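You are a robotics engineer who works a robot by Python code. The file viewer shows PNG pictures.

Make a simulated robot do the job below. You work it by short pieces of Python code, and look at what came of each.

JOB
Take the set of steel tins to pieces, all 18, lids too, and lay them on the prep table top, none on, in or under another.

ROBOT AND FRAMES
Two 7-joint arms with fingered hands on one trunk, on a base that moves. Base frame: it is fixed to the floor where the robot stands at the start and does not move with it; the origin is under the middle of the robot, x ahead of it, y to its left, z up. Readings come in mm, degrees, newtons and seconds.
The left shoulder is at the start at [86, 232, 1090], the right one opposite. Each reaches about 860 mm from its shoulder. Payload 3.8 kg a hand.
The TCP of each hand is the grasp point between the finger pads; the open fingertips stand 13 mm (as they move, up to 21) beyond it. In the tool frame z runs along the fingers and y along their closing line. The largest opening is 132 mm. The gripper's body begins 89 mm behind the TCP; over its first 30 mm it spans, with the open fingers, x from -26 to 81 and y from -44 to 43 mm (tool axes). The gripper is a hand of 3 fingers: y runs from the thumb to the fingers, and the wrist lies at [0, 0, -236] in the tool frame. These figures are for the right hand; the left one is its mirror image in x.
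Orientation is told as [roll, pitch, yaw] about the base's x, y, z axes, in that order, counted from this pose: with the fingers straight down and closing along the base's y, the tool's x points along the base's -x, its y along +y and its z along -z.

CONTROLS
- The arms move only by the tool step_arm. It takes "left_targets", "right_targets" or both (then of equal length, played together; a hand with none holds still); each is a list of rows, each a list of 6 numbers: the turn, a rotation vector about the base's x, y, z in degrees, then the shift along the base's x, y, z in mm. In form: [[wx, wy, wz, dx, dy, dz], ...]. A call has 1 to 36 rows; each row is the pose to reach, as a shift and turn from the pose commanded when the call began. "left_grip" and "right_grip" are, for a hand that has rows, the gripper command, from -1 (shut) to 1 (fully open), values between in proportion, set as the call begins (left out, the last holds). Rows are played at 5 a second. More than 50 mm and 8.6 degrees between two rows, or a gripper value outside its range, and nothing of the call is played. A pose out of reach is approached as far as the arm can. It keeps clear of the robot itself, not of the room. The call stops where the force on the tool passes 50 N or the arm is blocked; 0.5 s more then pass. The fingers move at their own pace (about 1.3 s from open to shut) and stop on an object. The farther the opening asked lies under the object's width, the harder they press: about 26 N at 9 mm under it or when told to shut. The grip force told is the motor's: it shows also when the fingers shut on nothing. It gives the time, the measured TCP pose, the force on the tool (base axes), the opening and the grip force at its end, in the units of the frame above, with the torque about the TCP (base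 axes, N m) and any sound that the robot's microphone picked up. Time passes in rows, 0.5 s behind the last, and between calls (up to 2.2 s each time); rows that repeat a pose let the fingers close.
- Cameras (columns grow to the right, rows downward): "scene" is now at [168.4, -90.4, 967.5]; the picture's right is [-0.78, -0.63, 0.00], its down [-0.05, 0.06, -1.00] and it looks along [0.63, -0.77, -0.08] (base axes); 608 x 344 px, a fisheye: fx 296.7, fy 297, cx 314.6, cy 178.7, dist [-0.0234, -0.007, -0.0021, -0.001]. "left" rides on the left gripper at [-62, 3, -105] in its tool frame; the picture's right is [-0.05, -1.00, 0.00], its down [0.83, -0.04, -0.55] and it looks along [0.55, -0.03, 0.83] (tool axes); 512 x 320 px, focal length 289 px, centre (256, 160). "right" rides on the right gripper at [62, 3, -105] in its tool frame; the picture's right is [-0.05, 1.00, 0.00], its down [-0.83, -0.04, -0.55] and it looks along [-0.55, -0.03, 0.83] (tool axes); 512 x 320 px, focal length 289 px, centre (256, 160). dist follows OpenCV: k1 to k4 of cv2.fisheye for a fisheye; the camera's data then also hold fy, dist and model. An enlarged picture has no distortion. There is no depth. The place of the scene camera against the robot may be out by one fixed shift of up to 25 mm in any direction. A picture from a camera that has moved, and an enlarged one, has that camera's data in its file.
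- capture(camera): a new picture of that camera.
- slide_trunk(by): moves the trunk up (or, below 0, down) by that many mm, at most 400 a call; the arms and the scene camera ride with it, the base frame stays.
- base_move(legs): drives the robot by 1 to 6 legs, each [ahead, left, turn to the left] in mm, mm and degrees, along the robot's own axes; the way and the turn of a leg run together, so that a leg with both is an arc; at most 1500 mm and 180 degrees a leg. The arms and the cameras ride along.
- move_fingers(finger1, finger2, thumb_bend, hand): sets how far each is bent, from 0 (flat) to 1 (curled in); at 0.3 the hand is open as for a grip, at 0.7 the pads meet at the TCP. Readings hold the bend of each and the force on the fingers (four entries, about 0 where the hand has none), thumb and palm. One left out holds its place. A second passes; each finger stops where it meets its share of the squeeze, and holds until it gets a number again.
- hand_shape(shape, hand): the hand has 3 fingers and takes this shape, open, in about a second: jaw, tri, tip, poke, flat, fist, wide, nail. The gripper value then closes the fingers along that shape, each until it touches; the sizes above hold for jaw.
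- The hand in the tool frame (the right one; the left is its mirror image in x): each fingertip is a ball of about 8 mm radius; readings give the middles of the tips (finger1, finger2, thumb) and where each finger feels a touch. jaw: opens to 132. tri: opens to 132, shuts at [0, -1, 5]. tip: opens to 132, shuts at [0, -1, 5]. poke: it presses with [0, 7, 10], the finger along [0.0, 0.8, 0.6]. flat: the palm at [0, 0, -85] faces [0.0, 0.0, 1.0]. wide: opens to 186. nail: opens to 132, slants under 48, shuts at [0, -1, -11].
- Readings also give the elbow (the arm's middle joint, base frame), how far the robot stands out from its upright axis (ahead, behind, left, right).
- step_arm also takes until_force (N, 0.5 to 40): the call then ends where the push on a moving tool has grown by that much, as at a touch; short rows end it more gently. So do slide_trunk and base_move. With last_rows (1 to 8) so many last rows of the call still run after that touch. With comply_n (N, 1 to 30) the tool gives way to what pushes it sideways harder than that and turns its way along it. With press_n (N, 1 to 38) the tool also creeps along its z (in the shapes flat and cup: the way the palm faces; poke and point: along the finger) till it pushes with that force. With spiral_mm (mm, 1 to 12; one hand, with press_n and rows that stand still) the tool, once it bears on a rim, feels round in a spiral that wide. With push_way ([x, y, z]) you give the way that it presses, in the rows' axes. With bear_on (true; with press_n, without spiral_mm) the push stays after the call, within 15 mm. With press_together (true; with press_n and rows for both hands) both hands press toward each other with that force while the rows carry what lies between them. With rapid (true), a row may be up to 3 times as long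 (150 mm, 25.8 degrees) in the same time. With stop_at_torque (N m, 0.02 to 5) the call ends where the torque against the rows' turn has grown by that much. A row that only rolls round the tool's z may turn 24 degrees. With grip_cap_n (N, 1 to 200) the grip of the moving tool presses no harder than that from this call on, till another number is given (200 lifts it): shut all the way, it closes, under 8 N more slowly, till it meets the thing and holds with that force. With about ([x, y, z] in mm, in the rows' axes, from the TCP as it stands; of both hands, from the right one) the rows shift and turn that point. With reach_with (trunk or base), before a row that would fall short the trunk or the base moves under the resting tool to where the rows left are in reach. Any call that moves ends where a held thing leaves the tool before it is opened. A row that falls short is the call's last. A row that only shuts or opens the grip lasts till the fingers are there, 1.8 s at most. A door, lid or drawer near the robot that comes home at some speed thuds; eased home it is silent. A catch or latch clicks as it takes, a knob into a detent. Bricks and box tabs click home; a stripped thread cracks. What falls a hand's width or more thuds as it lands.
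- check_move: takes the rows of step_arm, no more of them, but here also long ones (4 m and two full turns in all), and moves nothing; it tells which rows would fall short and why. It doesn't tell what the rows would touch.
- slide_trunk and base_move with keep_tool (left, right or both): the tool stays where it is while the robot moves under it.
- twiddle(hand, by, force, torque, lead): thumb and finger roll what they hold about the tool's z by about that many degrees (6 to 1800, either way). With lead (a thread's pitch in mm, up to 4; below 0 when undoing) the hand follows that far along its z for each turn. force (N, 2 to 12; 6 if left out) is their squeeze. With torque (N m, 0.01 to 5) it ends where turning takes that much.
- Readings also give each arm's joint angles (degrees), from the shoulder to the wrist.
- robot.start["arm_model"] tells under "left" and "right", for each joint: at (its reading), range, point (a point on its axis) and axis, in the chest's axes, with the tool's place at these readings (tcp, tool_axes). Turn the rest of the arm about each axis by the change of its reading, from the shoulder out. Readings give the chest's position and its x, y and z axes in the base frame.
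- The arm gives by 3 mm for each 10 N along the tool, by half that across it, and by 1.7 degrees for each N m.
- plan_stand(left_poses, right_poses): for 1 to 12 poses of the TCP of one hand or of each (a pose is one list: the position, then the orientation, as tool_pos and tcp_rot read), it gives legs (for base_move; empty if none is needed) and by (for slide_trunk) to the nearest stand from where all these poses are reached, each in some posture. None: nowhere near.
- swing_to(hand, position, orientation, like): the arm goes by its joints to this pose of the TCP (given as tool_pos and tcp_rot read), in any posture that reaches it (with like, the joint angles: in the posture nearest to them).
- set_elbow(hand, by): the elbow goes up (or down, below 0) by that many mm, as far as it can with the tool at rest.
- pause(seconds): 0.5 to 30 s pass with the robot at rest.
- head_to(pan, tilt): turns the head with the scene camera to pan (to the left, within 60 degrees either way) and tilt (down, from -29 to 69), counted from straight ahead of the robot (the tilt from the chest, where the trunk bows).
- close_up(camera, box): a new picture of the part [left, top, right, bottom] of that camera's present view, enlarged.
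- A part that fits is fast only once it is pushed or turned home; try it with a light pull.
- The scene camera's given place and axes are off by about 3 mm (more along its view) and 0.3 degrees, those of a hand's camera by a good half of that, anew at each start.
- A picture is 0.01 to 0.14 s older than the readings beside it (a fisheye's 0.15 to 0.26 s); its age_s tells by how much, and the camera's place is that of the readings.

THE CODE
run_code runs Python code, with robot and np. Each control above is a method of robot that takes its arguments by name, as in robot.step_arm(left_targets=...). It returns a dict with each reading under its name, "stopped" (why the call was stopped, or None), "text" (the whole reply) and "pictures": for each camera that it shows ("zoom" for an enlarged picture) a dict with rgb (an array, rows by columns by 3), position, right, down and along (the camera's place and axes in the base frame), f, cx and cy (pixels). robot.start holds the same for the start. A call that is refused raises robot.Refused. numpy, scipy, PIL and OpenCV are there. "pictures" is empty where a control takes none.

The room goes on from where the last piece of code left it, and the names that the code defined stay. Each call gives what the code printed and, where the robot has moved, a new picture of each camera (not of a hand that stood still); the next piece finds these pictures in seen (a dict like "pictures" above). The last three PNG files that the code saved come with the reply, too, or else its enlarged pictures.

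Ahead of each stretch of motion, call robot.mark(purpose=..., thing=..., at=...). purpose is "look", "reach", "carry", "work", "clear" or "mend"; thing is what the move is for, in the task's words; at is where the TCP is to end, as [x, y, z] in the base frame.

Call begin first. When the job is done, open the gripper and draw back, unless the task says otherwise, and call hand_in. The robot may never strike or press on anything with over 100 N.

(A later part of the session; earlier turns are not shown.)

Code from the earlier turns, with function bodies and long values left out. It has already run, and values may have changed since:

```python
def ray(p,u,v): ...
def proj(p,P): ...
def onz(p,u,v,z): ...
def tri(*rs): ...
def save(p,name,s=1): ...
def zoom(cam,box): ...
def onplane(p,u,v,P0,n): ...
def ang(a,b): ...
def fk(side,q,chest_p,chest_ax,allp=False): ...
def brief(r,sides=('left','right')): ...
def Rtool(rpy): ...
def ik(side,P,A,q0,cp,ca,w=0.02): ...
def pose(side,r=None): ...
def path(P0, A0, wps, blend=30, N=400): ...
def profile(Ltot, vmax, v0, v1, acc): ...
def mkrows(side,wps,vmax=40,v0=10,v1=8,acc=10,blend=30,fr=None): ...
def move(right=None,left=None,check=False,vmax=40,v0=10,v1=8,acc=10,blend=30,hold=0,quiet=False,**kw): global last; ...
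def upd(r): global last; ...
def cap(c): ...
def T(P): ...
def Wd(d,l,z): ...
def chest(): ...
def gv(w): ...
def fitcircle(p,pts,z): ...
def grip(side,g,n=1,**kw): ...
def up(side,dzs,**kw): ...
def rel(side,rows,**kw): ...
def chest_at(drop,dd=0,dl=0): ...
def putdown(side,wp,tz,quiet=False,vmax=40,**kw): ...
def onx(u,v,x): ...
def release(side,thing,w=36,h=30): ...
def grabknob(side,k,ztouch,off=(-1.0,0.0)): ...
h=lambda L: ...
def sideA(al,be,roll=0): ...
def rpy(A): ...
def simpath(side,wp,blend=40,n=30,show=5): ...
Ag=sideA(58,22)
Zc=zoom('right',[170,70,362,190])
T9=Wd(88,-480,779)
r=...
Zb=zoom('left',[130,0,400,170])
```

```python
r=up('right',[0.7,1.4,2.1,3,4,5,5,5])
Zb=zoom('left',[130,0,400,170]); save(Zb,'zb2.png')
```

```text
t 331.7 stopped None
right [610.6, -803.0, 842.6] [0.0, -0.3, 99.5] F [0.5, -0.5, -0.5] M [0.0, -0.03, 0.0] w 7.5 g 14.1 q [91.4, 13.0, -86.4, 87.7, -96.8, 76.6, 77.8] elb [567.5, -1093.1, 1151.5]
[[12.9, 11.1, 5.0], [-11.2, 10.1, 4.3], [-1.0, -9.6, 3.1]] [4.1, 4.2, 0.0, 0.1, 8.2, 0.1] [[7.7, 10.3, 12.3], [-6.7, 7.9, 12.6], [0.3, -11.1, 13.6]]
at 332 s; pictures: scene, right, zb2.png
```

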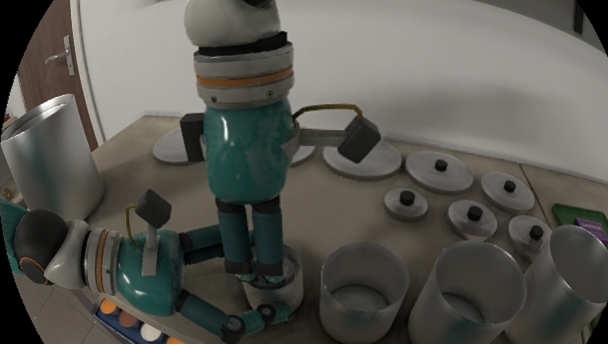

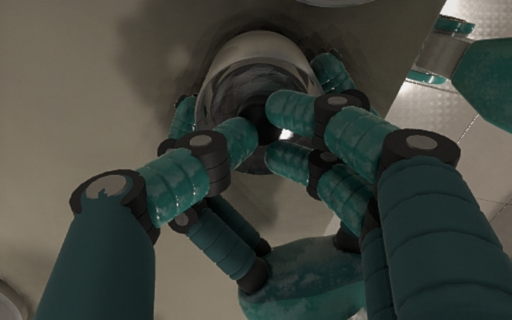

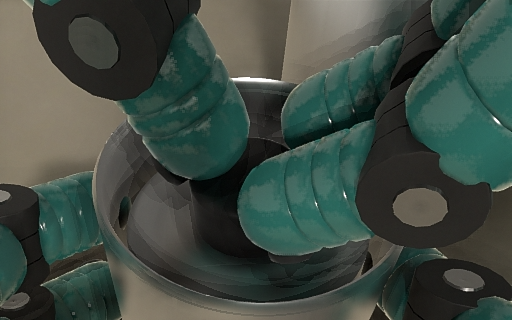

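```python
r=up('right',[1,3,6,10,14,18,18],grip_cap_n=12)
Zb=zoom('left',[130,0,400,170]); save(Zb,'zb1.png')
if not r['stopped'] and r['right_gripper_width']>5:
    P,A=pose('right')
    r=move(right=[([P[0],P[1],903],None)],vmax=9,v0=3,v1=3,acc=3); print(r['right_touch'],r['right_finger forces'])
Lc=cap('left'); save(Lc,'l.png',2)
```

```text
t 333.3 stopped None
right [609.4, -806.2, 860.8] [0.0, -0.3, 99.6] F [0.0, 0.1, 0.3] M [0.01, 0.0, 0.01] w 8.6 g 8.5 q [92.9, 14.1, -84.9, 89.1, -95.3, 78.0, 78.1] elb [566.3, -1096.5, 1161.1]
[[12.0, 11.2, 3.8], [-11.2, 10.1, 4.3], [-1.0, -9.6, 3.1]] [2.4, 2.7, 0.1, 0.0, 4.8, 0.0] [[6.3, 8.7, 13.5], [-7.2, 7.1, 13.4], [1.3, -10.3, 12.4]]
t 335.0 stopped None
right [608.5, -804.4, 902.9] [-0.1, -0.3, 99.6] F [0.7, -0.5, -1.3] M [-0.03, 0.04, 0.02] w 8.6 g 8.9 q [96.3, 15.8, -81.6, 91.3, -91.8, 81.2, 78.8] elb [567.5, -1097.6, 1185.5]
[[7.6, 8.5, 12.7], [-7.0, 7.9, 13.2], [1.7, -10.3, 13.0]] [2.6, 2.7, 0.0, 0.0, 4.8, 0.0]
at 335 s; pictures: scene, right, zb1.png, l.png
```

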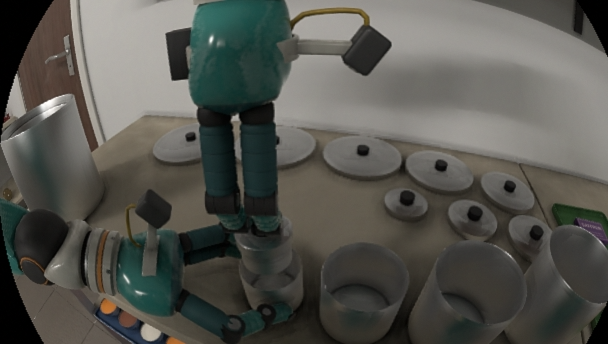

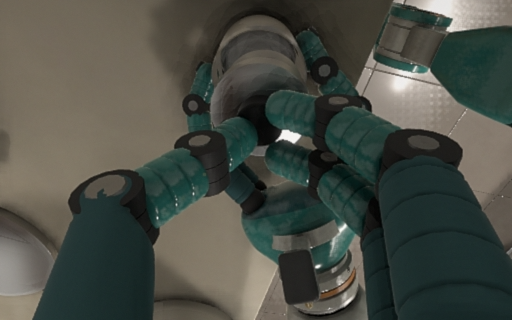

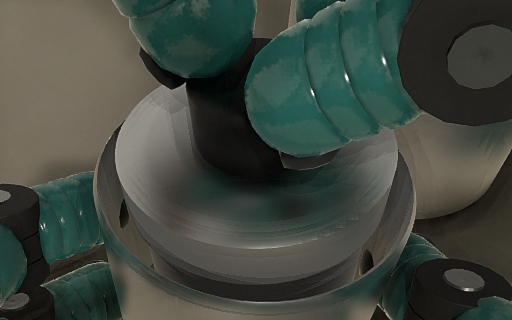

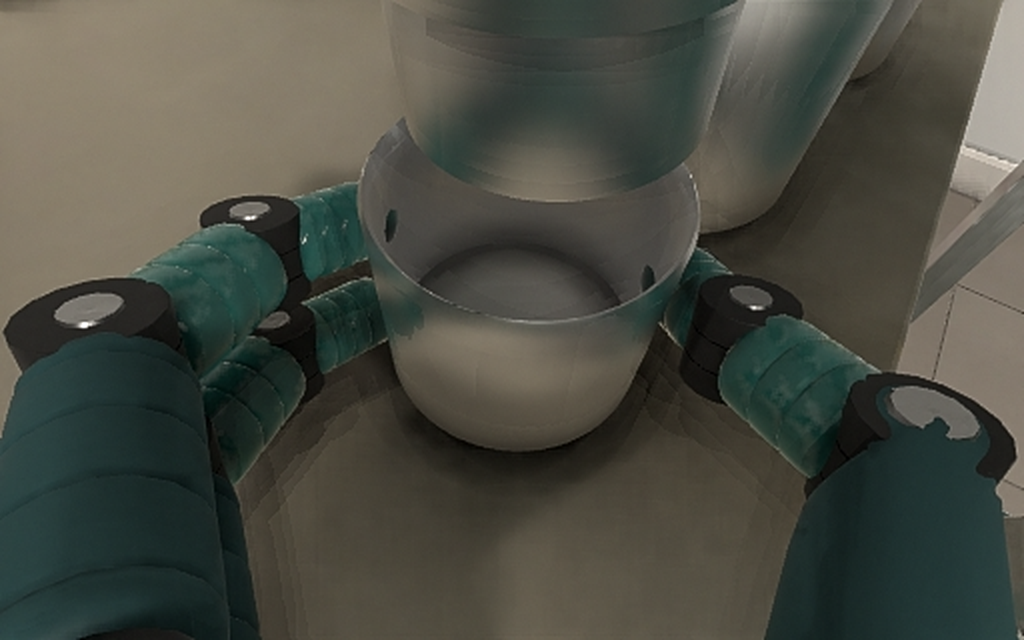

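```python
robot.mark(purpose='clear',thing='eighth steel tin (left hand lets go)',at=[float(x) for x in Wd(58,-432,822)])
r=grip('left',gv(84),n=1)
PL,AL=pose('left'); Aold=Ag
Ag=sideA(58,20,roll=6); print('finger side z',Ag[:,1])
if Ag[2,1]<0: Ag=sideA(58,20,roll=-6)
G9=T9+[0,0,20.5]-Ag[:,2]*4; pre9=G9-Ag[:,2]*58
wl=[(PL-Aold[:,2]*55,Aold),(pre9,Ag)]
simpath('left',wl,n=10,show=5)
c=move(left=wl,check=True)
if 'every row' in c['text']:
    r=move(left=wl,vmax=30); print(T(r['left_elbow']), r['right_touch'])
    robot.mark(purpose='carry',thing='ninth steel tin',at=[float(x) for x in T9+[0,0,58]])
    P,A=pose('right')
    wp=[([T9[0],T9[1],P[2]],None),([T9[0],T9[1],847],None)]
    c=move(right=wp,check=True,blend=12)
    if 'every row' in c['text']:
        r=move(right=wp,vmax=14,v0=4,v1=3,acc=4,blend=12)
        P,A=pose('right')
        r=move(right=[(P+[0,0,-18],None)],vmax=2.5,v0=2.5,v1=2.5,until_force=1.5); print(T(r['right_tool_pos']),r['right_finger forces'])
Lc=cap('left'); save(Lc,'l.png',2)
```

```text
t 336.4 stopped None
left [608.8, -804.3, 801.8] [-0.1, -67.9, -64.7] F [0.1, 0.6, 0.0] M [0.01, 0.03, 0.01] w 82.8 g 0.0 q [17.6, 63.0, -56.0, 117.9, -133.9, 1.3, -93.9] elb [382.7, -369.7, 1014.7]
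[[-11.4, 49.5, 4.4], [12.0, 50.1, 6.5], [0.5, -51.1, 4.5]] [0.0, 0.0, 0.0, 0.0, 0.0, 0.1] None
finger side z [0.9 0.4 0.1]
[  59. -497.  821.] [  17.   76.  -60.  122. -134.  -10.  -91.] 0.0 wrist [ -58. -311.  909.] elbow [-205. -116. 1081.]
[  57. -431.  821.] [  21.   84.  -69.  115. -143.  -26.  -85.] 0.0 wrist [ -61. -242.  902.] elbow [-203. -105. 1126.]
7 every row is in reach
left fingertips at the last pose, as now bent (base frame): [[644.0, -668.0, 836.0], [643.0, -660.0, 813.0], [550.0, -702.0, 815.0]]
t 338.4 stopped None
left [595.8, -678.9, 821.6] [15.6, -69.1, -81.6] F [-0.5, -0.1, 0.2] M [0.0, -0.02, 0.05] w 82.8 g 0.0 q [22.3, 84.8, -70.5, 114.9, -142.2, -26.5, -85.1] elb [377.3, -326.8, 1128.3]
[-200.7 -105.9 1128.3] [[7.3, 9.1, 12.7], [-7.1, 7.6, 13.5], [0.9, -9.8, 13.5]]
7 every row is in reach
right fingertips at the last pose, as now bent (base frame): [[612.0, -745.0, 844.0], [609.0, -721.0, 844.0], [630.0, -730.0, 844.0]]
t 341.2 stopped None
right [621.0, -730.1, 848.2] [0.0, -0.3, 99.6] F [0.2, -0.4, 0.5] M [-0.03, -0.01, 0.0] w 8.6 g 8.9 q [94.7, -0.2, -84.7, 69.5, -93.7, 77.5, 72.7] elb [552.1, -1013.5, 1149.8]
t 343.0 stopped stopped in row 6 (right hand): the force on the tool changed by as much as was asked; the commanded pose now lies on the row's line, as far along as the tool got
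right [621.2, -730.6, 838.3] [0.0, -0.3, 99.6] F [-0.5, -0.1, 0.2] M [0.01, 0.01, -0.03] w 8.8 g 8.6 q [93.8, -0.8, -85.5, 68.5, -94.2, 76.8, 72.4] elb [551.9, -1014.0, 1142.8]
[  88.6 -478.5  838.3] [2.8, 2.9, 0.1, 0.1, 5.0, 0.0]
at 343 s; pictures: scene, right, left, l.png
```

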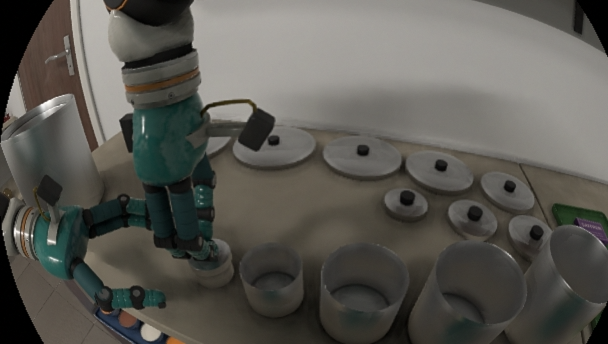

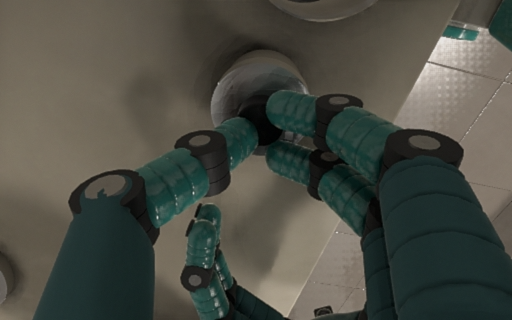

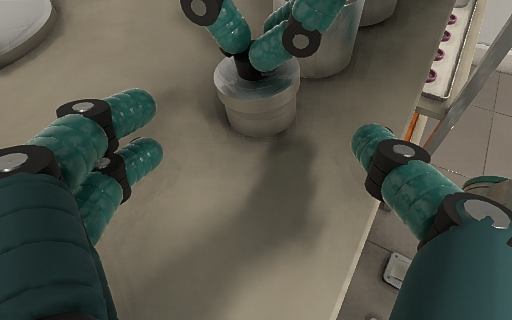

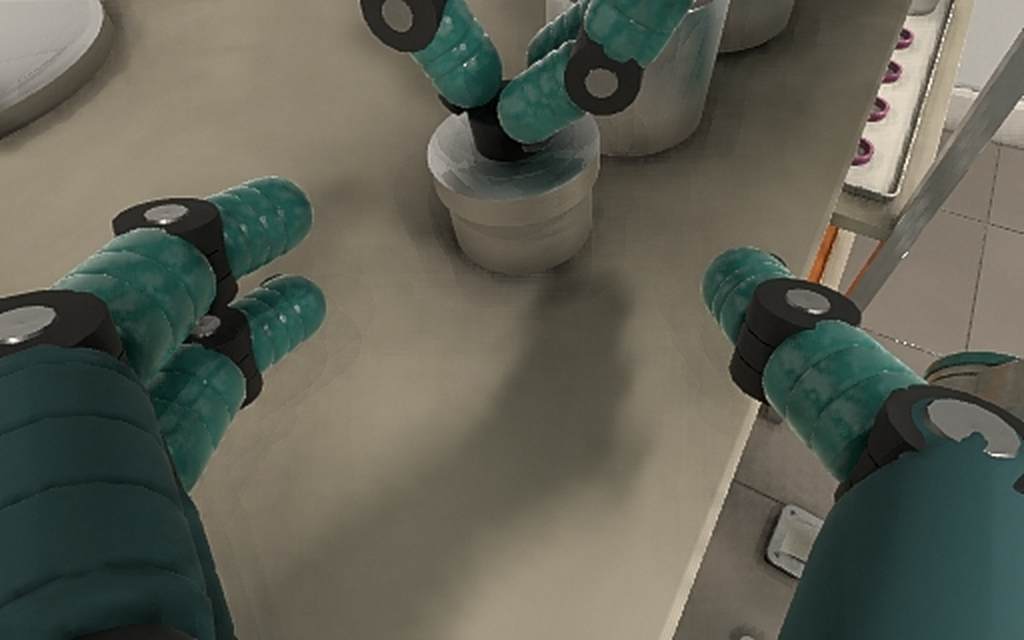

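```python
robot.mark(purpose='reach',thing='lid of the ninth steel tin',at=[621,-731,811])
r=rel('right',[[0,0,-1.5],[0,0,-1.5],[0,0,-1.5],[0,0,2],[0,0,8]],right_grip=gv(36),grip_cap_n=200)
r=upd(robot.hand_shape(shape='nail',hand='right'))
Zb=zoom('left',[190,40,330,145]); save(Zb,'zb.png')
R5=cap('right'); Zc=zoom('right',[170,40,362,160]); save(Zc,'zc.png')
```

```text
t 344.3 stopped None
right [621.3, -732.3, 845.1] [0.0, -0.3, 99.6] F [0.0, -0.3, 0.4] M [-0.01, 0.01, -0.01] w 37.0 g 0.1 q [94.5, -0.2, -84.9, 69.3, -93.8, 77.4, 72.5] elb [553.1, -1017.6, 1146.7]
[[11.7, 26.1, 4.5], [-12.1, 26.2, 5.3], [-0.2, -27.3, 4.8]] [0.1, 0.0, 0.1, 0.0, 0.0, 0.1] None
at 345 s; pictures: scene, right, zb.png, zc.png
```

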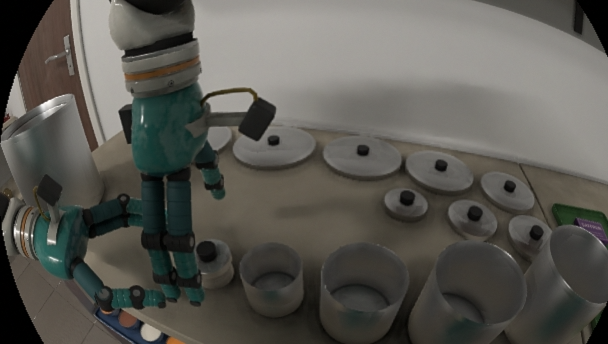

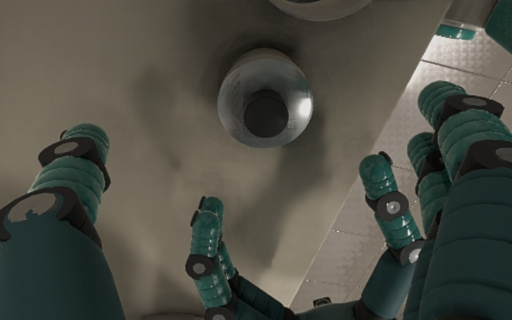

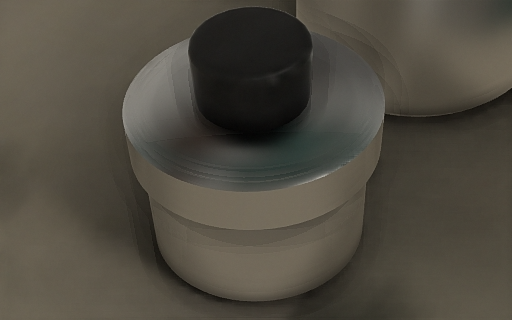

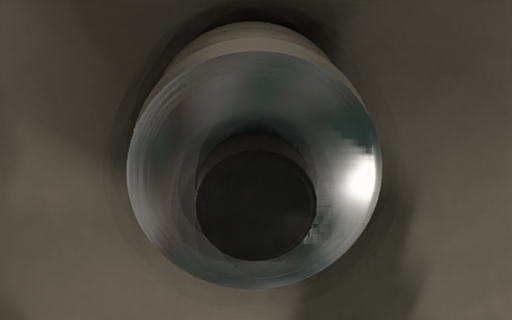

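```python
for z in (809,811,813): print('lid',z,fitcircle(Zb,[(122,115),(250,192),(385,108),(160,165),(340,168),(160,56),(350,54)],z))
for z in (800,802,804): print('skirt bottom',z,fitcircle(Zb,[(250,230),(150,197),(360,190),(200,224),(310,221)],z))
for z in (775,777,779): print('base',z,fitcircle(Zb,[(160,255),(260,302),(358,250),(200,290),(320,290)],z))
print('R lid',fitcircle(Zc,[(127,175),(255,289),(381,172),(255,52),(165,90),(345,88)],814),'knob',onz(Zc,256,206,825.5))
```

```text
lid 809 (array([ 621., -737.]), np.float64(24.45186276809634), array([ 0.5,  0.1,  0.4, -0.7,  0.1,  0.1, -0.5]))
lid 811 (array([ 619.9, -734.6]), np.float64(23.988320345936813), array([ 0.5,  0.1,  0.4, -0.7,  0.1,  0.1, -0.5]))
lid 813 (array([ 618.7, -732.2]), np.float64(23.524777923797945), array([ 0.5,  0.1,  0.4, -0.7,  0.1,  0.1, -0.5]))
skirt bottom 800 (array([ 621.1, -737. ]), np.float64(25.028920001235594), array([-0.1,  0. , -0. ,  0. ,  0.1]))
skirt bottom 802 (array([ 620.1, -734.9]), np.float64(24.591733625663593), array([-0.1,  0. , -0. ,  0. ,  0.1]))
skirt bottom 804 (array([ 619. , -732.7]), np.float64(24.154547250107257), array([-0.1,  0. , -0. ,  0. ,  0.1]))
base 775 (array([ 621.8, -739.2]), np.float64(23.31116992523958), array([ 0.2, -0.2, -0.2, -0.2,  0.5]))
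base 777 (array([ 620.9, -737.3]), np.float64(22.976959603748856), array([ 0.2, -0.2, -0.2, -0.2,  0.5]))
base 779 (array([ 620.1, -735.5]), np.float64(22.642749282242274), array([ 0.2, -0.2, -0.2, -0.2,  0.5]))
R lid (array([ 618.1, -735.1]), np.float64(24.11025231961341), array([ 0.1, -0.1,  0.1,  0.1, -0.2, -0.1])) knob [ 618.1 -735.5  825.5]
at 345 s; pictures: none, as the robot has not moved
```

```python
G=np.array([620.6,-736.5,797.8])-np.r_[Ag[:2,2],0]*4.8
robot.mark(purpose='reach',thing='ninth steel tin (left hand to hold it)',at=[float(x) for x in G])
P,A=pose('right')
wr=[([618.1-2.8*A[0,0],-735.5-2.8*A[1,0],840],None)]
wl=[(G+[0,0,4]-Ag[:,2]*8,Ag),(G+[0,0,1.5],Ag)]
c=move(left=wl,right=wr,check=True)
if 'every row' in c['text']:
    r=move(left=wl,right=wr,vmax=12,v0=5,v1=3,acc=4,right_grip=gv(34),left_grip=gv(118),hold=1,blend=5)
    print(r['left_fingertips'],r.get('left_touch'))
    P,A=pose('left'); print([ (P+A@np.array(t)).round(1) for t in r['left_fingertips']])
Zb=zoom('left',[50,60,460,320]); save(Zb,'zb.png')
```

```text
5 every row is in reach
left fingertips at the last pose, as now bent (base frame): [[667.0, -721.0, 814.0], [666.0, -713.0, 791.0], [574.0, -756.0, 793.0]]
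right fingertips at the last pose, as now bent (base frame): [[547.0, -756.0, 836.0], [542.0, -733.0, 836.0], [691.0, -719.0, 837.0]]
t 347.6 stopped None
right [617.6, -731.8, 840.3] [0.0, -0.3, 99.6] F [0.7, -0.6, -0.5] M [-0.01, -0.03, -0.03] w 34.4 g 0.0 q [94.0, -0.2, -85.4, 70.2, -94.2, 76.9, 73.4] elb [553.2, -1018.8, 1148.3]
left [617.7, -732.5, 797.8] [15.5, -69.1, -81.5] F [-0.8, -0.1, -0.2] M [-0.02, 0.04, -0.02] w 117.4 g 0.0 q [24.8, 74.5, -68.9, 111.9, -140.9, -18.2, -87.3] elb [400.3, -345.8, 1079.2]
[[-12.0, 66.3, 4.3], [11.6, 65.8, 6.0], [-0.1, -68.5, 3.8]] None
[array([ 680.8, -714.6,  813.9]), array([ 679.8, -707.9,  791.2]), array([ 556.5, -762.4,  790.1])]
at 348 s; pictures: scene, right, left, zb.png
```

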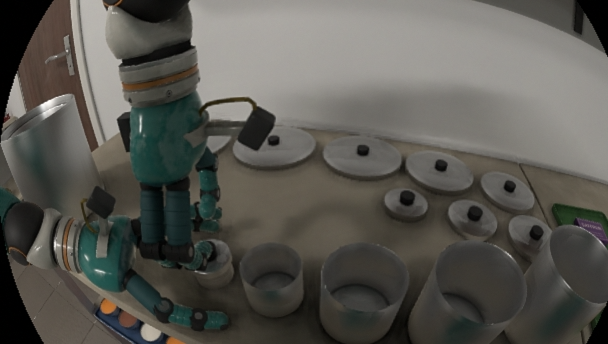

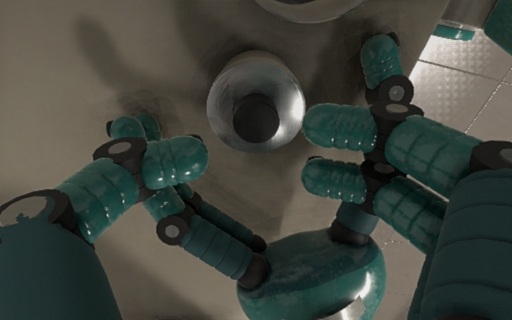

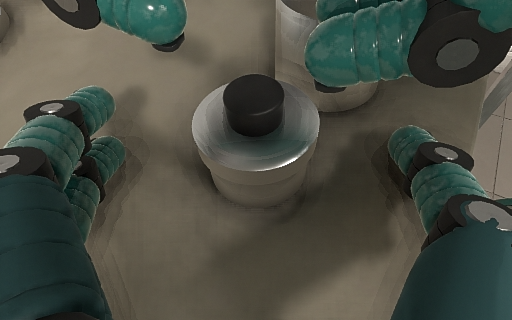

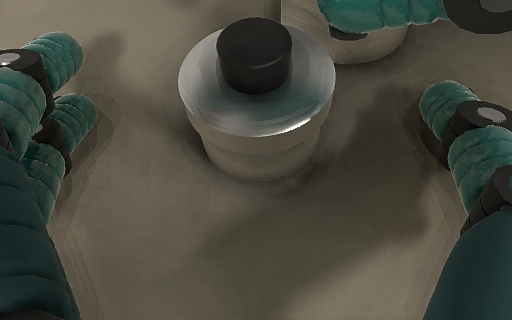

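```python
fw=np.r_[Ag[:2,2],0]; fw/=np.linalg.norm(fw)
r=rel('left',[fw*1.5,fw*3,fw*3])
r=upd(robot.move_fingers(finger2=0.72,thumb_bend=0.72,hand='left')); brief(r,('left',)); print(r['left_fingertips'],r['left_finger forces'],r.get('left_touch'),r['left_bend'])
Zb=zoom('left',[130,40,400,210]); save(Zb,'zb.png')
R5=cap('right'); Zc=zoom('right',[170,40,362,160]); save(Zc,'zc.png')
```

```text
t 348.6 stopped None
left [619.8, -735.9, 799.6] [15.5, -69.1, -81.5] F [-0.2, 0.8, -0.4] M [-0.01, 0.0, -0.01] w 117.4 g 0.2 q [25.0, 74.0, -68.6, 112.0, -140.7, -17.5, -87.5] elb [402.0, -349.0, 1073.9]
[[-12.0, 66.3, 4.3], [11.6, 65.8, 6.0], [-0.1, -68.5, 3.8]] [0.0, 0.1, 0.0, 0.0, 0.0, 0.0] None
t 349.8 stopped None
left [619.6, -735.9, 799.6] [15.5, -69.1, -81.5] F [-0.1, 0.4, 0.5] M [-0.01, 0.0, 0.0] w 76.3 g 0.1 q [25.0, 74.0, -68.6, 112.0, -140.7, -17.5, -87.5] elb [402.0, -349.0, 1073.9]
[[-12.0, 66.3, 4.3], [12.2, 31.1, 8.3], [0.2, -23.6, 7.5]] [0.0, 0.4, 0.0, 0.0, 0.3, 0.1] [None, [11.2, 24.3, 7.7], [2.0, -15.2, 5.1]] [0.34, 0.55, 0.65]
at 350 s; pictures: scene, left, zb.png, zc.png
```

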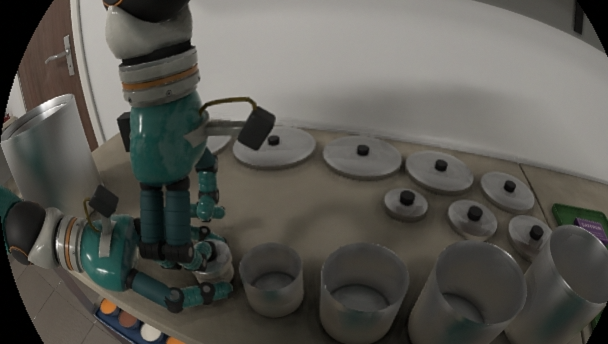

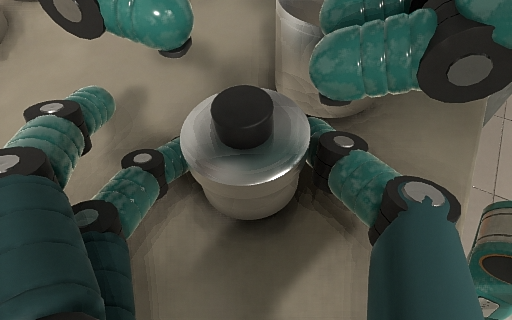

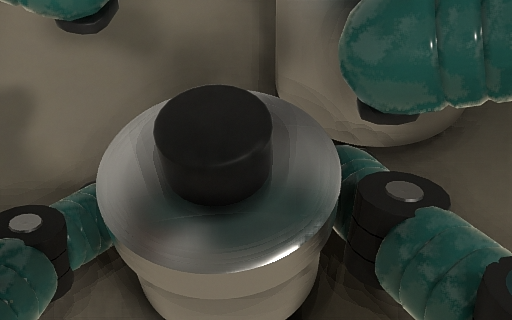

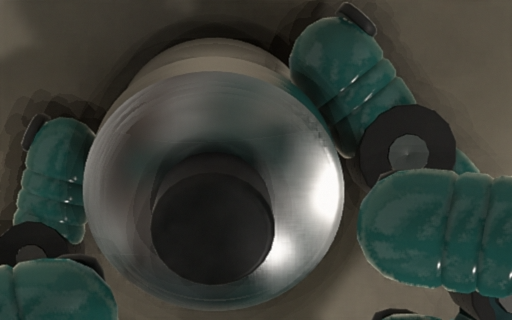

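```python
r=upd(robot.pause(seconds=1.0)); brief(r,('left',)); print(r['left_fingertips'],r['left_finger forces'],r.get('left_touch'),r['left_bend'])
Zb=zoom('left',[130,60,400,230]); save(Zb,'zb.png')
R5=cap('right'); Zc=zoom('right',[150,40,362,172]); save(Zc,'zc.png')
```

```text
t 350.8 stopped None
left [619.6, -735.9, 799.6] [15.5, -69.1, -81.5] F [0.0, -0.5, -1.3] M [-0.01, -0.02, 0.01] w 57.4 g 0.0 q [25.0, 74.0, -68.6, 112.0, -140.7, -17.5, -87.5] elb [402.0, -349.0, 1073.9]
[[-12.0, 66.3, 4.3], [12.0, 19.1, 6.2], [-0.6, -4.1, 2.4]] [0.0, 0.0, 0.1, 0.1, 0.0, 0.1] None [0.34, 0.63, 0.73]
at 351 s; pictures: scene, left, zb.png, zc.png
```

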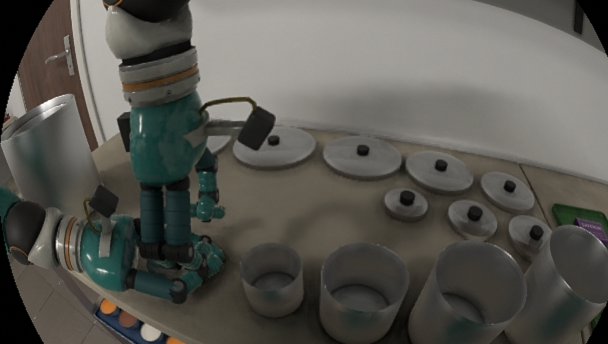

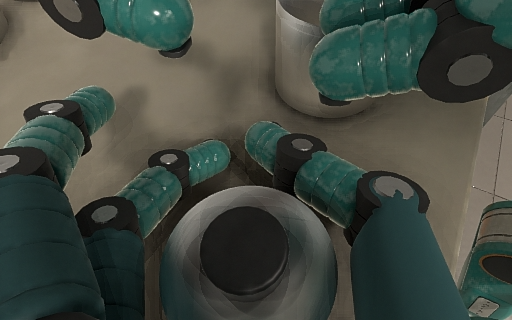

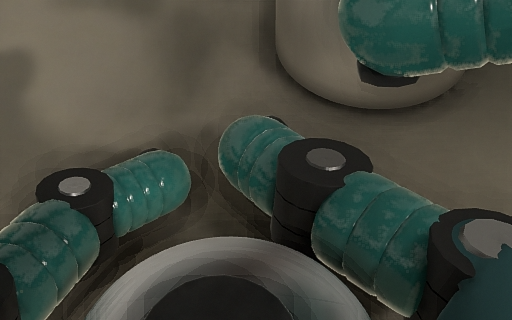

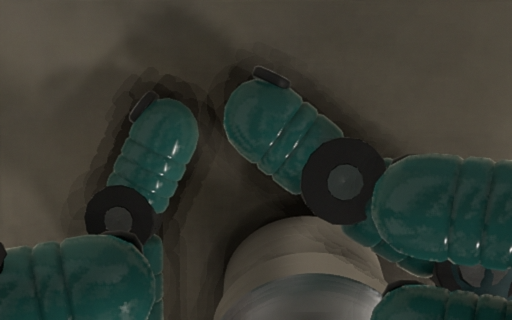

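```python
Lc=cap('left')
kn=fitcircle(Lc,[(200,250),(289,250),(244,207),(244,294)],821); print(kn)
C9=np.r_[kn[0],0]; PL,AL=pose('left'); print(T(C9),(C9-PL)@fw,(C9-PL)@np.array([-fw[1],fw[0],0]))
robot.mark(purpose='mend',thing='ninth steel tin (left hand to hold it)',at=[float(C9[0]-fw[0]*7),float(C9[1]-fw[1]*7),799])
r=grip('left',gv(112),n=1)
G=C9+[0,0,PL[2]-0.5]-fw*7
P,A=pose('right')
tgR=C9+np.array([-2.5,1.2,0])-2.8*A[:,0]
wl=[(G,Ag)]; wr=[([tgR[0],tgR[1],842],None)]
c=move(left=wl,right=wr,check=True)
if 'every row' in c['text']:
    r=move(left=wl,right=wr,vmax=12,v0=5,v1=4,acc=4,hold=1)
Zb=zoom('left',[130,40,400,210]); save(Zb,'zb.png')
R5=cap('right'); Zc=zoom('right',[170,40,362,160]); save(Zc,'zc.png')
```

```text
(array([ 601.7, -687. ]), np.float64(11.1376720583494), array([ 0.1,  0.1, -0.1, -0.1]))
[  64.2 -437.5    0. ] -51.886491396322626 4.723629530781455
t 352.1 stopped None
left [619.7, -735.9, 799.6] [15.5, -69.1, -81.5] F [0.2, 0.8, 1.1] M [-0.02, 0.02, 0.02] w 110.5 g 0.1 q [25.0, 74.0, -68.6, 112.0, -140.7, -17.5, -87.5] elb [402.0, -349.0, 1073.9]
[[-11.5, 64.4, 4.7], [12.7, 63.8, 5.2], [0.3, -65.0, 3.9]] [0.0, 0.1, 0.0, 0.1, 0.1, 0.0] None
5 every row is in reach
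left fingertips at the last pose, as now bent (base frame): [[660.0, -663.0, 815.0], [659.0, -654.0, 792.0], [541.0, -709.0, 791.0]]
right fingertips at the last pose, as now bent (base frame): [[576.0, -699.0, 854.0], [572.0, -676.0, 854.0], [624.0, -679.0, 855.0]]
t 353.9 stopped None
right [599.5, -682.4, 841.6] [0.0, -0.3, 99.6] F [-0.5, -0.8, -0.2] M [0.01, -0.01, 0.01] w 34.4 g 0.0 q [95.9, -9.3, -84.4, 60.6, -93.4, 77.6, 73.0] elb [531.1, -968.0, 1144.7]
left [596.5, -679.0, 798.8] [15.6, -69.0, -81.2] F [0.0, 0.1, -0.6] M [0.0, 0.01, 0.01] w 110.8 g 0.1 q [21.6, 81.3, -71.1, 111.1, -142.7, -27.2, -86.1] elb [382.5, -330.4, 1111.6]
at 354 s; pictures: scene, right, left, zb.png, zc.png
```

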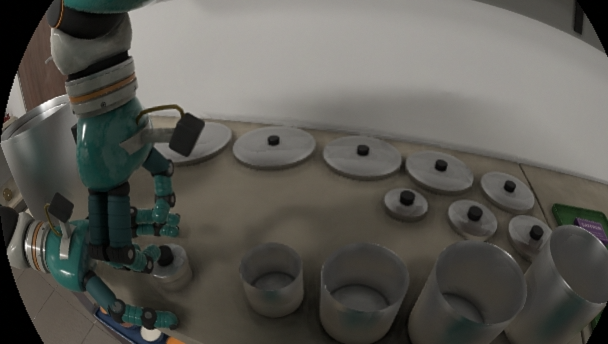

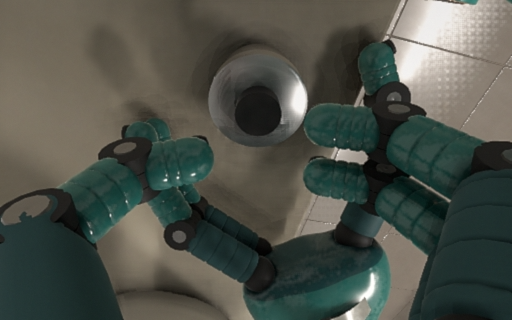

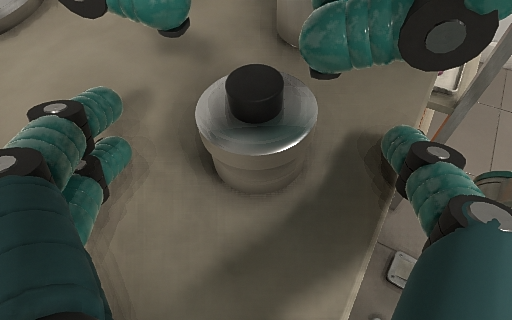

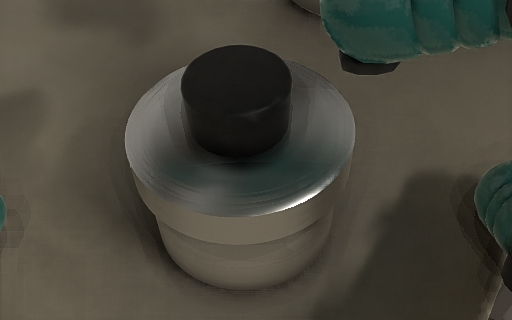

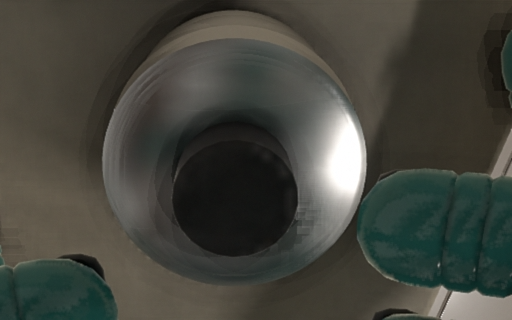

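```python
robot.mark(purpose='reach',thing='lid of the ninth steel tin',at=[600,-683,811])
k=onz(Zc,235,198,825)
P,A=pose('right'); tg=k-2.4*A[:,0]-0.3*A[:,1]
r=move(right=[([tg[0],tg[1],832],None),([tg[0],tg[1],822],None)],vmax=7,v0=5,v1=4,acc=2,blend=4)
r=move(right=[([tg[0],tg[1],803],None)],vmax=3,v0=3,v1=3,until_force=3); print(r.get('right_touch'))
if abs(r['right_tool_pos'][2]-811)<3.5:
    r=grip('right',-1,n=6,press_n=3)
Zb=zoom('left',[130,70,400,240]); save(Zb,'zb.png')
```

```text
t 355.0 stopped None
right [599.5, -687.1, 823.5] [0.0, -0.3, 99.6] F [-1.8, 0.5, -0.1] M [0.01, -0.02, -0.04] w 34.4 g 0.0 q [94.0, -9.5, -86.2, 60.3, -94.4, 75.9, 72.8] elb [529.9, -973.2, 1134.4]
t 356.7 stopped stopped in row 6 (right hand): the force on the tool changed by as much as was asked; the commanded pose now lies on the row's line, as far along as the tool got
right [597.9, -689.2, 811.6] [0.0, -0.3, 99.6] F [0.7, -0.5, 2.6] M [-0.01, 0.0, 0.01] w 34.0 g 0.1 q [92.9, -10.0, -87.1, 59.2, -95.0, 75.0, 72.4] elb [528.3, -968.6, 1126.9]
[[7.4, 20.2, -2.8], [-8.0, 19.9, -2.7], [0.3, -25.2, -2.8]]
t 358.4 stopped None
right [597.8, -689.1, 811.3] [0.2, -0.2, 99.6] F [-0.6, -0.4, 2.9] M [-0.02, 0.06, 0.0] w 12.5 g 25.9 q [92.9, -10.1, -87.1, 59.1, -94.9, 75.0, 72.3] elb [528.3, -968.6, 1126.9]
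[[11.8, 10.3, -11.2], [-12.2, 14.9, -11.7], [0.4, -16.6, -13.9]] [9.8, 13.6, 0.0, 0.0, 22.2, 0.1] [[6.9, 5.5, -6.0], [-7.1, 10.2, -4.3], [-0.7, -10.7, -10.1]]
at 358 s; pictures: scene, right, zb.png
```

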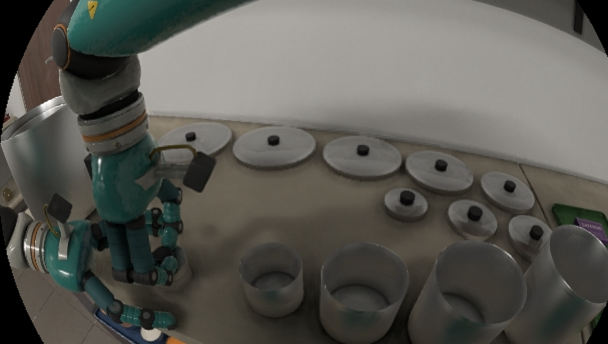

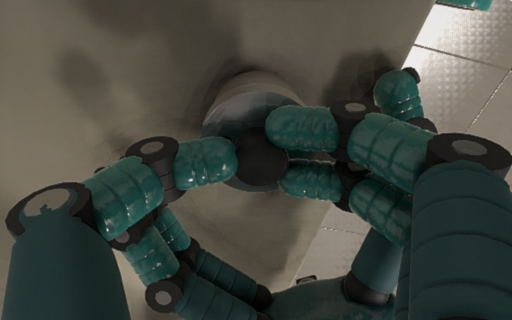

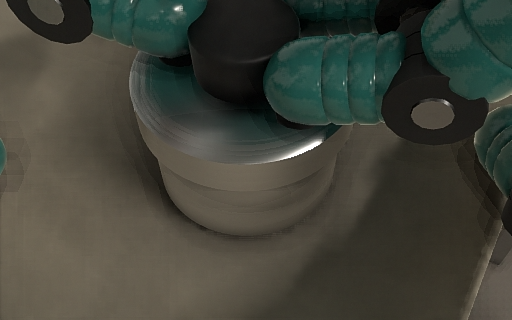

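```python
cl=fitcircle(Zb,[(129,85),(240,164),(160,133),(320,146),(140,52)],809.5); cb=fitcircle(Zb,[(168,190),(245,236),(328,195),(200,225),(290,227)],777.5); print(cl,cb)
PL,AL=pose('left'); C9=np.r_[(cl[0]+cb[0])/2,0]; lat=np.array([-fw[1],fw[0],0])
a,b=(C9-PL)@fw,(C9-PL)@lat; print('along',a,'lateral',b,PL)
```

```text
(array([ 599.7, -691.8]), np.float64(26.411103023498853), array([ 0.5,  0.2, -0.5, -0. , -0.2])) (array([ 600.2, -689.8]), np.float64(23.00205600672923), array([-0.1, -0. ,  0.1,  0.1, -0.1]))
along 11.619914778274335 lateral -1.7799314289343116 [ 596.6 -679.5  798.9]
at 358 s; pictures: none, as the robot has not moved
```

```python
for (u,v,z,rr) in ((240,164,809.5,24.3),(243,191,801,24.6),(247,236,777.5,22.7)):
    p=onz(Zb,u,v,z); print((p-PL)@fw+rr,(p-PL)@lat)
print((onz(Zb,129,85,809.5)-PL)@lat-24.3)
Zb2=zoom('left',[180,80,340,210]); save(Zb2,'zb.png')
```

```text
10.189577016232029 0.15533642173684736
9.9021048765959 -0.05003752186956856
10.610070533295865 -0.05620357359192507
-0.065579017556324
at 358 s; pictures: zb.png
```

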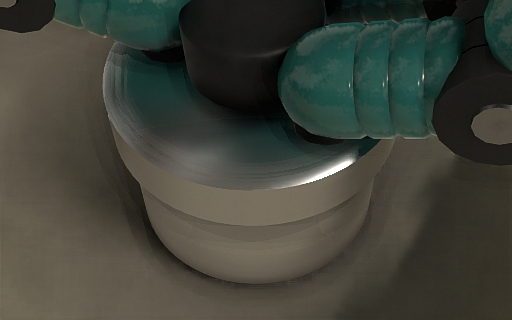

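```python
robot.mark(purpose='reach',thing='ninth steel tin (left hand to hold it)',at=[float(x) for x in PL+fw*4.3])
r=rel('left',[fw*2.2,fw*4.3,fw*4.3])
r=upd(robot.move_fingers(finger2=0.75,thumb_bend=0.75,hand='left')); print(r['left_fingertips'],r['left_finger forces'],r.get('left_touch'),r['left_bend'])
r=upd(robot.pause(seconds=0.8)); brief(r); print(r['left_fingertips'],r['left_finger forces'],r.get('left_touch'),r['left_bend'],r['right_finger forces'],r.get('right_touch'))
Zb2=zoom('left',[130,70,400,240]); save(Zb2,'zb.png')
```

```text
t 359.2 stopped None
left [597.7, -684.2, 798.3] [15.8, -68.9, -81.2] F [0.3, -0.4, -0.1] M [-0.04, -0.02, 0.02] w 110.8 g 0.0 q [21.8, 80.8, -70.8, 111.3, -142.5, -26.3, -86.4] elb [383.8, -330.5, 1109.6]
[[-11.5, 64.4, 4.7], [12.7, 63.8, 5.2], [0.3, -65.0, 3.9]] [0.0, 0.0, 0.0, 0.0, 0.0, 0.0] None
[[-11.5, 64.4, 4.7], [11.5, 29.8, 5.3], [-0.4, -26.1, 6.3]] [0.0, 2.8, 0.0, 0.0, 8.0, 0.0] [None, [11.1, 23.6, 6.0], [1.4, -18.8, 6.0]] [0.36, 0.57, 0.63]
t 361.3 stopped None
left [597.4, -686.1, 798.2] [15.8, -69.0, -81.3] F [-2.8, -2.9, 0.5] M [0.03, -0.06, 0.01] w 74.0 g 9.2 q [21.6, 80.6, -70.7, 111.5, -142.4, -26.2, -86.7] elb [383.8, -330.5, 1109.6]
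right [600.6, -686.9, 812.7] [0.0, -0.3, 99.5] F [3.6, 2.7, 3.4] M [-0.01, 0.06, 0.0] w 10.8 g 26.1 q [92.9, -10.2, -87.0, 58.8, -94.9, 75.0, 72.1] elb [525.4, -968.4, 1127.2]
[[-11.5, 64.4, 4.7], [11.7, 28.8, 6.0], [-0.4, -24.9, 5.0]] [0.1, 6.5, 0.0, 0.0, 11.3, 0.0] [None, [11.2, 24.0, 5.7], [-0.2, -18.4, 5.9]] [0.36, 0.57, 0.62] [11.0, 13.8, 0.0, 0.1, 27.8, 0.1] [[6.7, 4.6, -5.9], [-6.8, 9.0, -5.0], [-0.6, -11.0, -9.2]]
at 361 s; pictures: scene, left, zb.png
```

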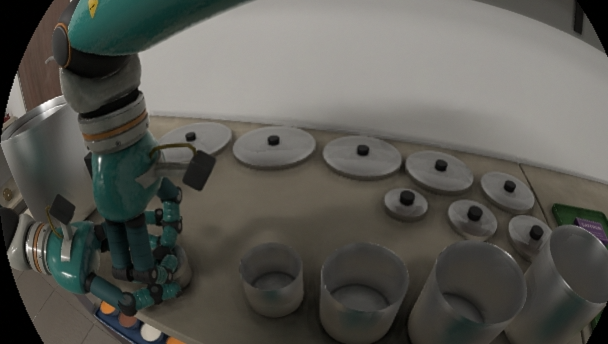

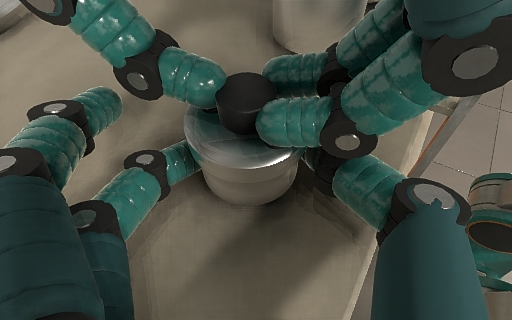

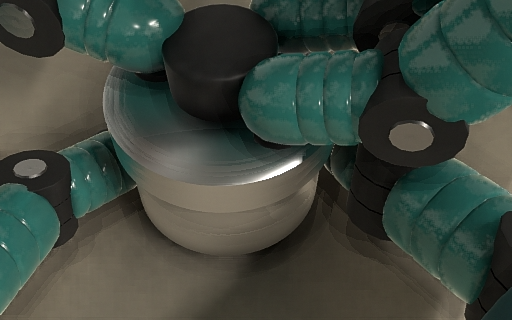

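```python
P,A=pose('right')
robot.mark(purpose='work',thing='lid of the ninth steel tin',at=[float(x) for x in P+[0,0,18]])
r=up('right',[3,6,9,12,15]); brief(r,('left',)); print(r['left_fingertips'],r['left_finger forces'],r.get('left_touch'))
Zb2=zoom('left',[130,40,400,240]); save(Zb2,'zb.png')
```

```text
SOUND ['heard: pop']
t 362.6 stopped None
right [598.3, -688.4, 824.5] [0.1, -0.2, 99.6] F [-0.2, 0.3, -0.5] M [0.01, 0.01, -0.03] w 9.3 g 18.2 q [94.2, -9.3, -86.1, 60.8, -94.3, 76.1, 73.1] elb [531.1, -969.1, 1132.3]
[[12.0, 9.8, -10.6], [-12.1, 13.9, -9.6], [0.4, -16.9, -11.4]] [10.5, 12.3, 0.0, 0.0, 23.1, 0.0] [[7.2, 4.7, -6.8], [-7.1, 8.7, -6.2], [-1.4, -12.5, -9.4]]
t 362.6 stopped None
left [599.1, -683.4, 798.9] [15.8, -69.1, -81.2] F [0.3, -0.4, -0.6] M [-0.01, 0.0, 0.0] w 71.2 g 9.1 q [21.8, 80.8, -70.8, 111.3, -142.4, -26.3, -86.4] elb [381.4, -328.0, 1107.3]
[[-11.5, 64.4, 4.7], [11.6, 32.5, 6.6], [-0.7, -22.1, 5.8]] [0.0, 8.6, 0.0, 0.0, 8.6, 0.1] [None, [10.9, 26.8, 6.2], [-1.0, -16.4, 5.1]]
at 363 s; pictures: scene, right, zb.png
```

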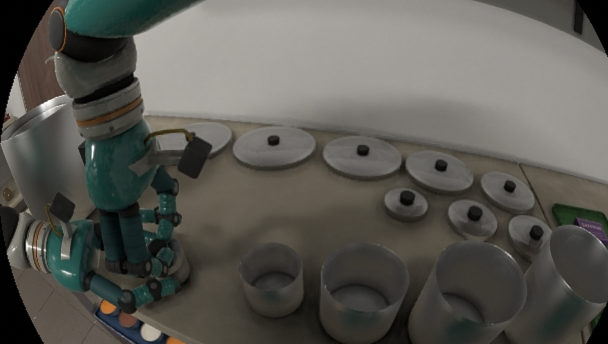

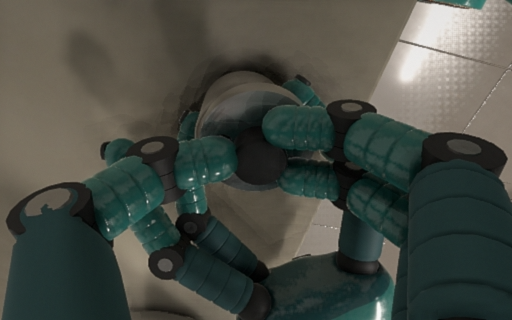

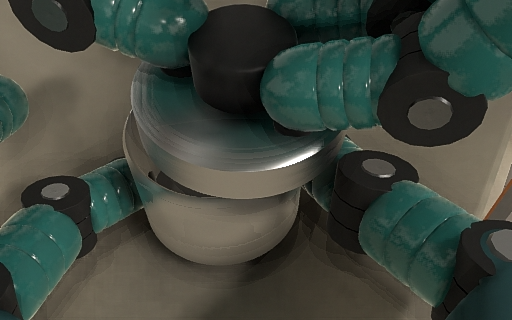

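```python
robot.mark(purpose='carry',thing='lid of the ninth steel tin',at=[float(x) for x in Wd(202,-712,787)])
P,A=pose('right')
r=upd(robot.step_arm(left_targets=[[0,0,0,0,0,-1]]*4,left_grip=gv(100),right_targets=[[0,0,0,0,0,z] for z in (4,12,24,36)])); brief(r); print(r['left_fingertips'])
wp=[(Wd(175,-520,866),Rtool([0,0,85])),(Wd(205,-690,840),Rtool([0,0,72])),(Wd(202,-712,828),None),(Wd(202,-712,798),None)]
r=move(right=wp,vmax=35,v0=10,acc=8,v1=5,blend=30)
P,A=pose('right')
r=move(right=[([P[0],P[1],777],None)],vmax=4,v0=4,v1=4,until_force=2.5); print(T(r['right_tool_pos']),r.get('right_touch'))
Lc=cap('left'); save(Lc,'l.png',2)
```

```text
t 363.9 stopped None
left [598.9, -683.3, 798.9] [15.7, -69.1, -81.3] F [0.1, 0.2, -0.4] M [0.02, -0.04, 0.02] w 104.1 g 0.0 q [21.8, 80.6, -70.9, 111.2, -142.5, -26.4, -86.4] elb [380.7, -330.2, 1107.3]
right [597.5, -688.7, 860.1] [0.0, -0.2, 99.5] F [-0.8, 0.7, -0.1] M [-0.04, 0.03, 0.02] w 9.7 g 18.8 q [97.5, -6.9, -83.4, 64.5, -92.5, 78.7, 74.7] elb [536.1, -975.3, 1153.8]
[[-12.0, 74.6, 5.2], [11.7, 56.6, 5.8], [0.1, -58.7, 3.5]]
t 367.3 stopped None
right [708.7, -974.4, 799.3] [0.2, -0.3, 72.3] F [-1.3, 0.6, -1.2] M [-0.02, 0.04, 0.02] w 9.8 g 18.2 q [82.9, 32.2, -87.4, 82.0, -96.7, 71.0, 79.2] elb [549.3, -1208.3, 1133.3]
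t 368.8 stopped stopped in row 5 (right hand): the force on the tool changed by as much as was asked; the commanded pose now lies on the row's line, as far along as the tool got
right [709.1, -974.8, 787.8] [0.2, -0.3, 72.3] F [-0.1, -0.3, 0.5] M [0.02, 0.01, 0.01] w 11.1 g 21.5 q [82.0, 31.5, -87.7, 80.8, -97.3, 70.2, 78.7] elb [549.0, -1208.2, 1127.3]
[ 204.4 -710.8  787.8] [[6.9, 4.1, -5.8], [-7.0, 9.0, -4.9], [-1.3, -12.1, -10.4]]
at 369 s; pictures: scene, right, left, l.png
```

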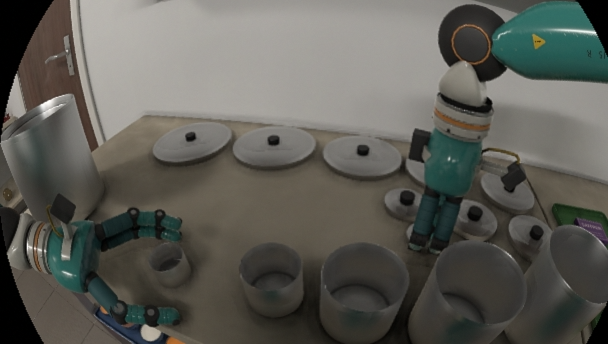

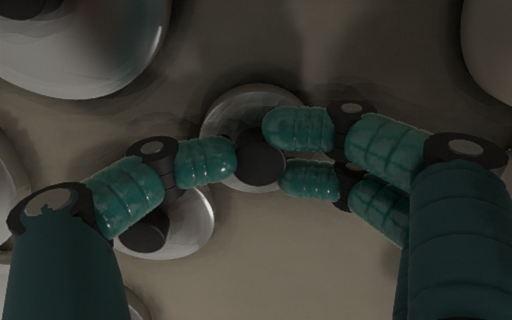

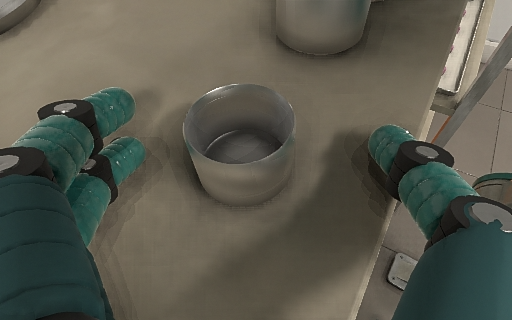

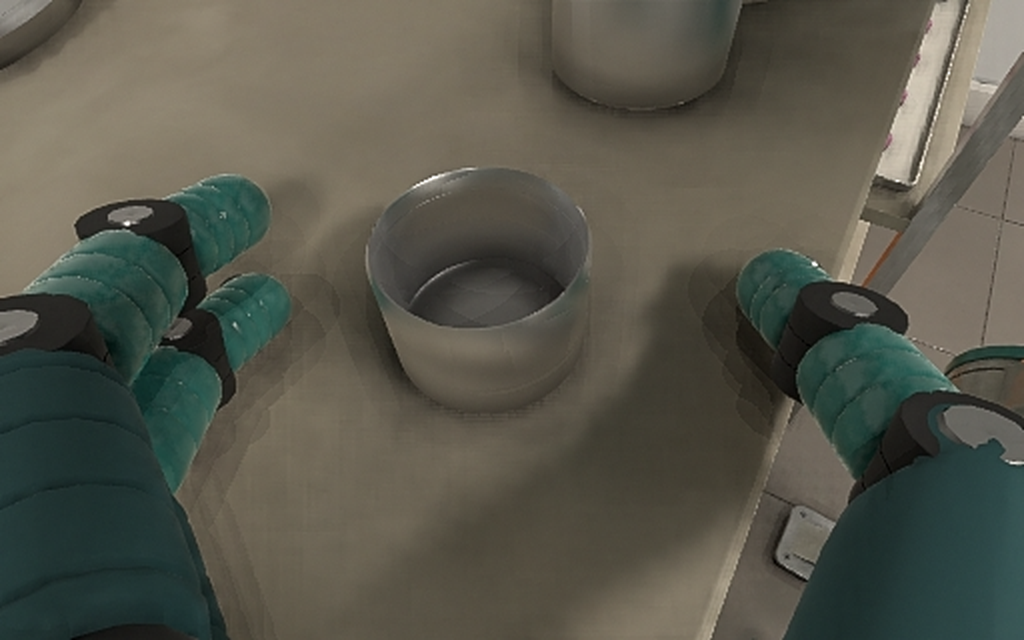

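```python
r=release('right','lid of the ninth steel tin',w=32,h=34)
PL,AL=pose('left')
N=np.array([674.,-386.,0])
Av=Rtool([0,0,-30])
wl=[(PL+[0,0,60]-fw*15,AL),(Wd(85,-390,1030),sideA(50,62)),(N+[0,0,1040],Av)]
simpath('left',wl,blend=60,n=24,show=3)
wr=[(Wd(195,-715,885),None),(Wd(150,-780,955),None),(Wd(100,-900,1020),Rtool([0,0,80]))]
move(left=wl,right=wr,check=True,blend=60,vmax=40)
```

```text
t 371.5 stopped None
right [709.6, -976.6, 822.5] [0.1, -0.3, 72.3] F [0.1, 0.1, 1.0] M [-0.01, -0.02, 0.01] w 31.0 g 0.1 q [84.8, 33.8, -86.1, 84.2, -95.3, 73.0, 79.7] elb [550.4, -1211.9, 1147.6]
[  55. -420.  865.] [  22.   93.  -68.  122. -139.  -24.  -84.] 0.0 wrist [ -64. -236.  952.] elbow [-209.  -99. 1175.]
[  63. -411.  914.] [  36.  105.  -71.  134. -147.   -9.  -61.] 0.1 wrist [ -50. -250. 1045.] elbow [-215. -105. 1248.]
[  72. -402.  963.] [ 121.  113. -141.  138.  -80.   19. -117.] 0.5 wrist [ -28. -271. 1132.] elbow [-235. -112. 1277.]
[  81. -389. 1009.] [ 130.  112. -131.  137.  -80.   42. -101.] 0.0 wrist [   1. -291. 1208.] elbow [-227. -115. 1287.]
[  88. -345. 1031.] [ 134.  111. -127.  131.  -75.   58.  -99.] 0.0 wrist [  25. -276. 1248.] elbow [-224. -116. 1292.]
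[  92. -274. 1034.] [ 134.  112. -126.  121.  -73.   69. -101.] 0.0 wrist [  46. -230. 1262.] elbow [-228. -115. 1290.]
[  96. -202. 1037.] [ 133.  110. -127.  109.  -73.   77. -103.] 0.0 wrist [  72. -181. 1271.] elbow [-219. -117. 1295.]
[ 101. -130. 1040.] [ 130.  105. -128.   95.  -72.   82. -107.] 0.0 wrist [ 101. -130. 1276.] elbow [-197. -124. 1307.]
18 left hand would fall short: row 6, 7, 8, 9, 10, 11, 12, 13, 14, 15, 16, 17, 18 (row 6: joint 5 at its end (1 is at the shoulder); short by 8.0 mm and 2.0 degrees; another posture of the arm reaches the last pose; with reach_with the robot looks for a place from which the rows are in reach)
left fingertips at the last pose, as now bent (base frame): [[714.0, -342.0, 1034.0], [693.0, -330.0, 1034.0], [645.0, -438.0, 1036.0]]
right fingertips at the last pose, as now bent (base frame): [[556.0, -1156.0, 1031.0], [560.0, -1133.0, 1030.0], [607.0, -1153.0, 1032.0]]
at 371 s; pictures: scene, right
```

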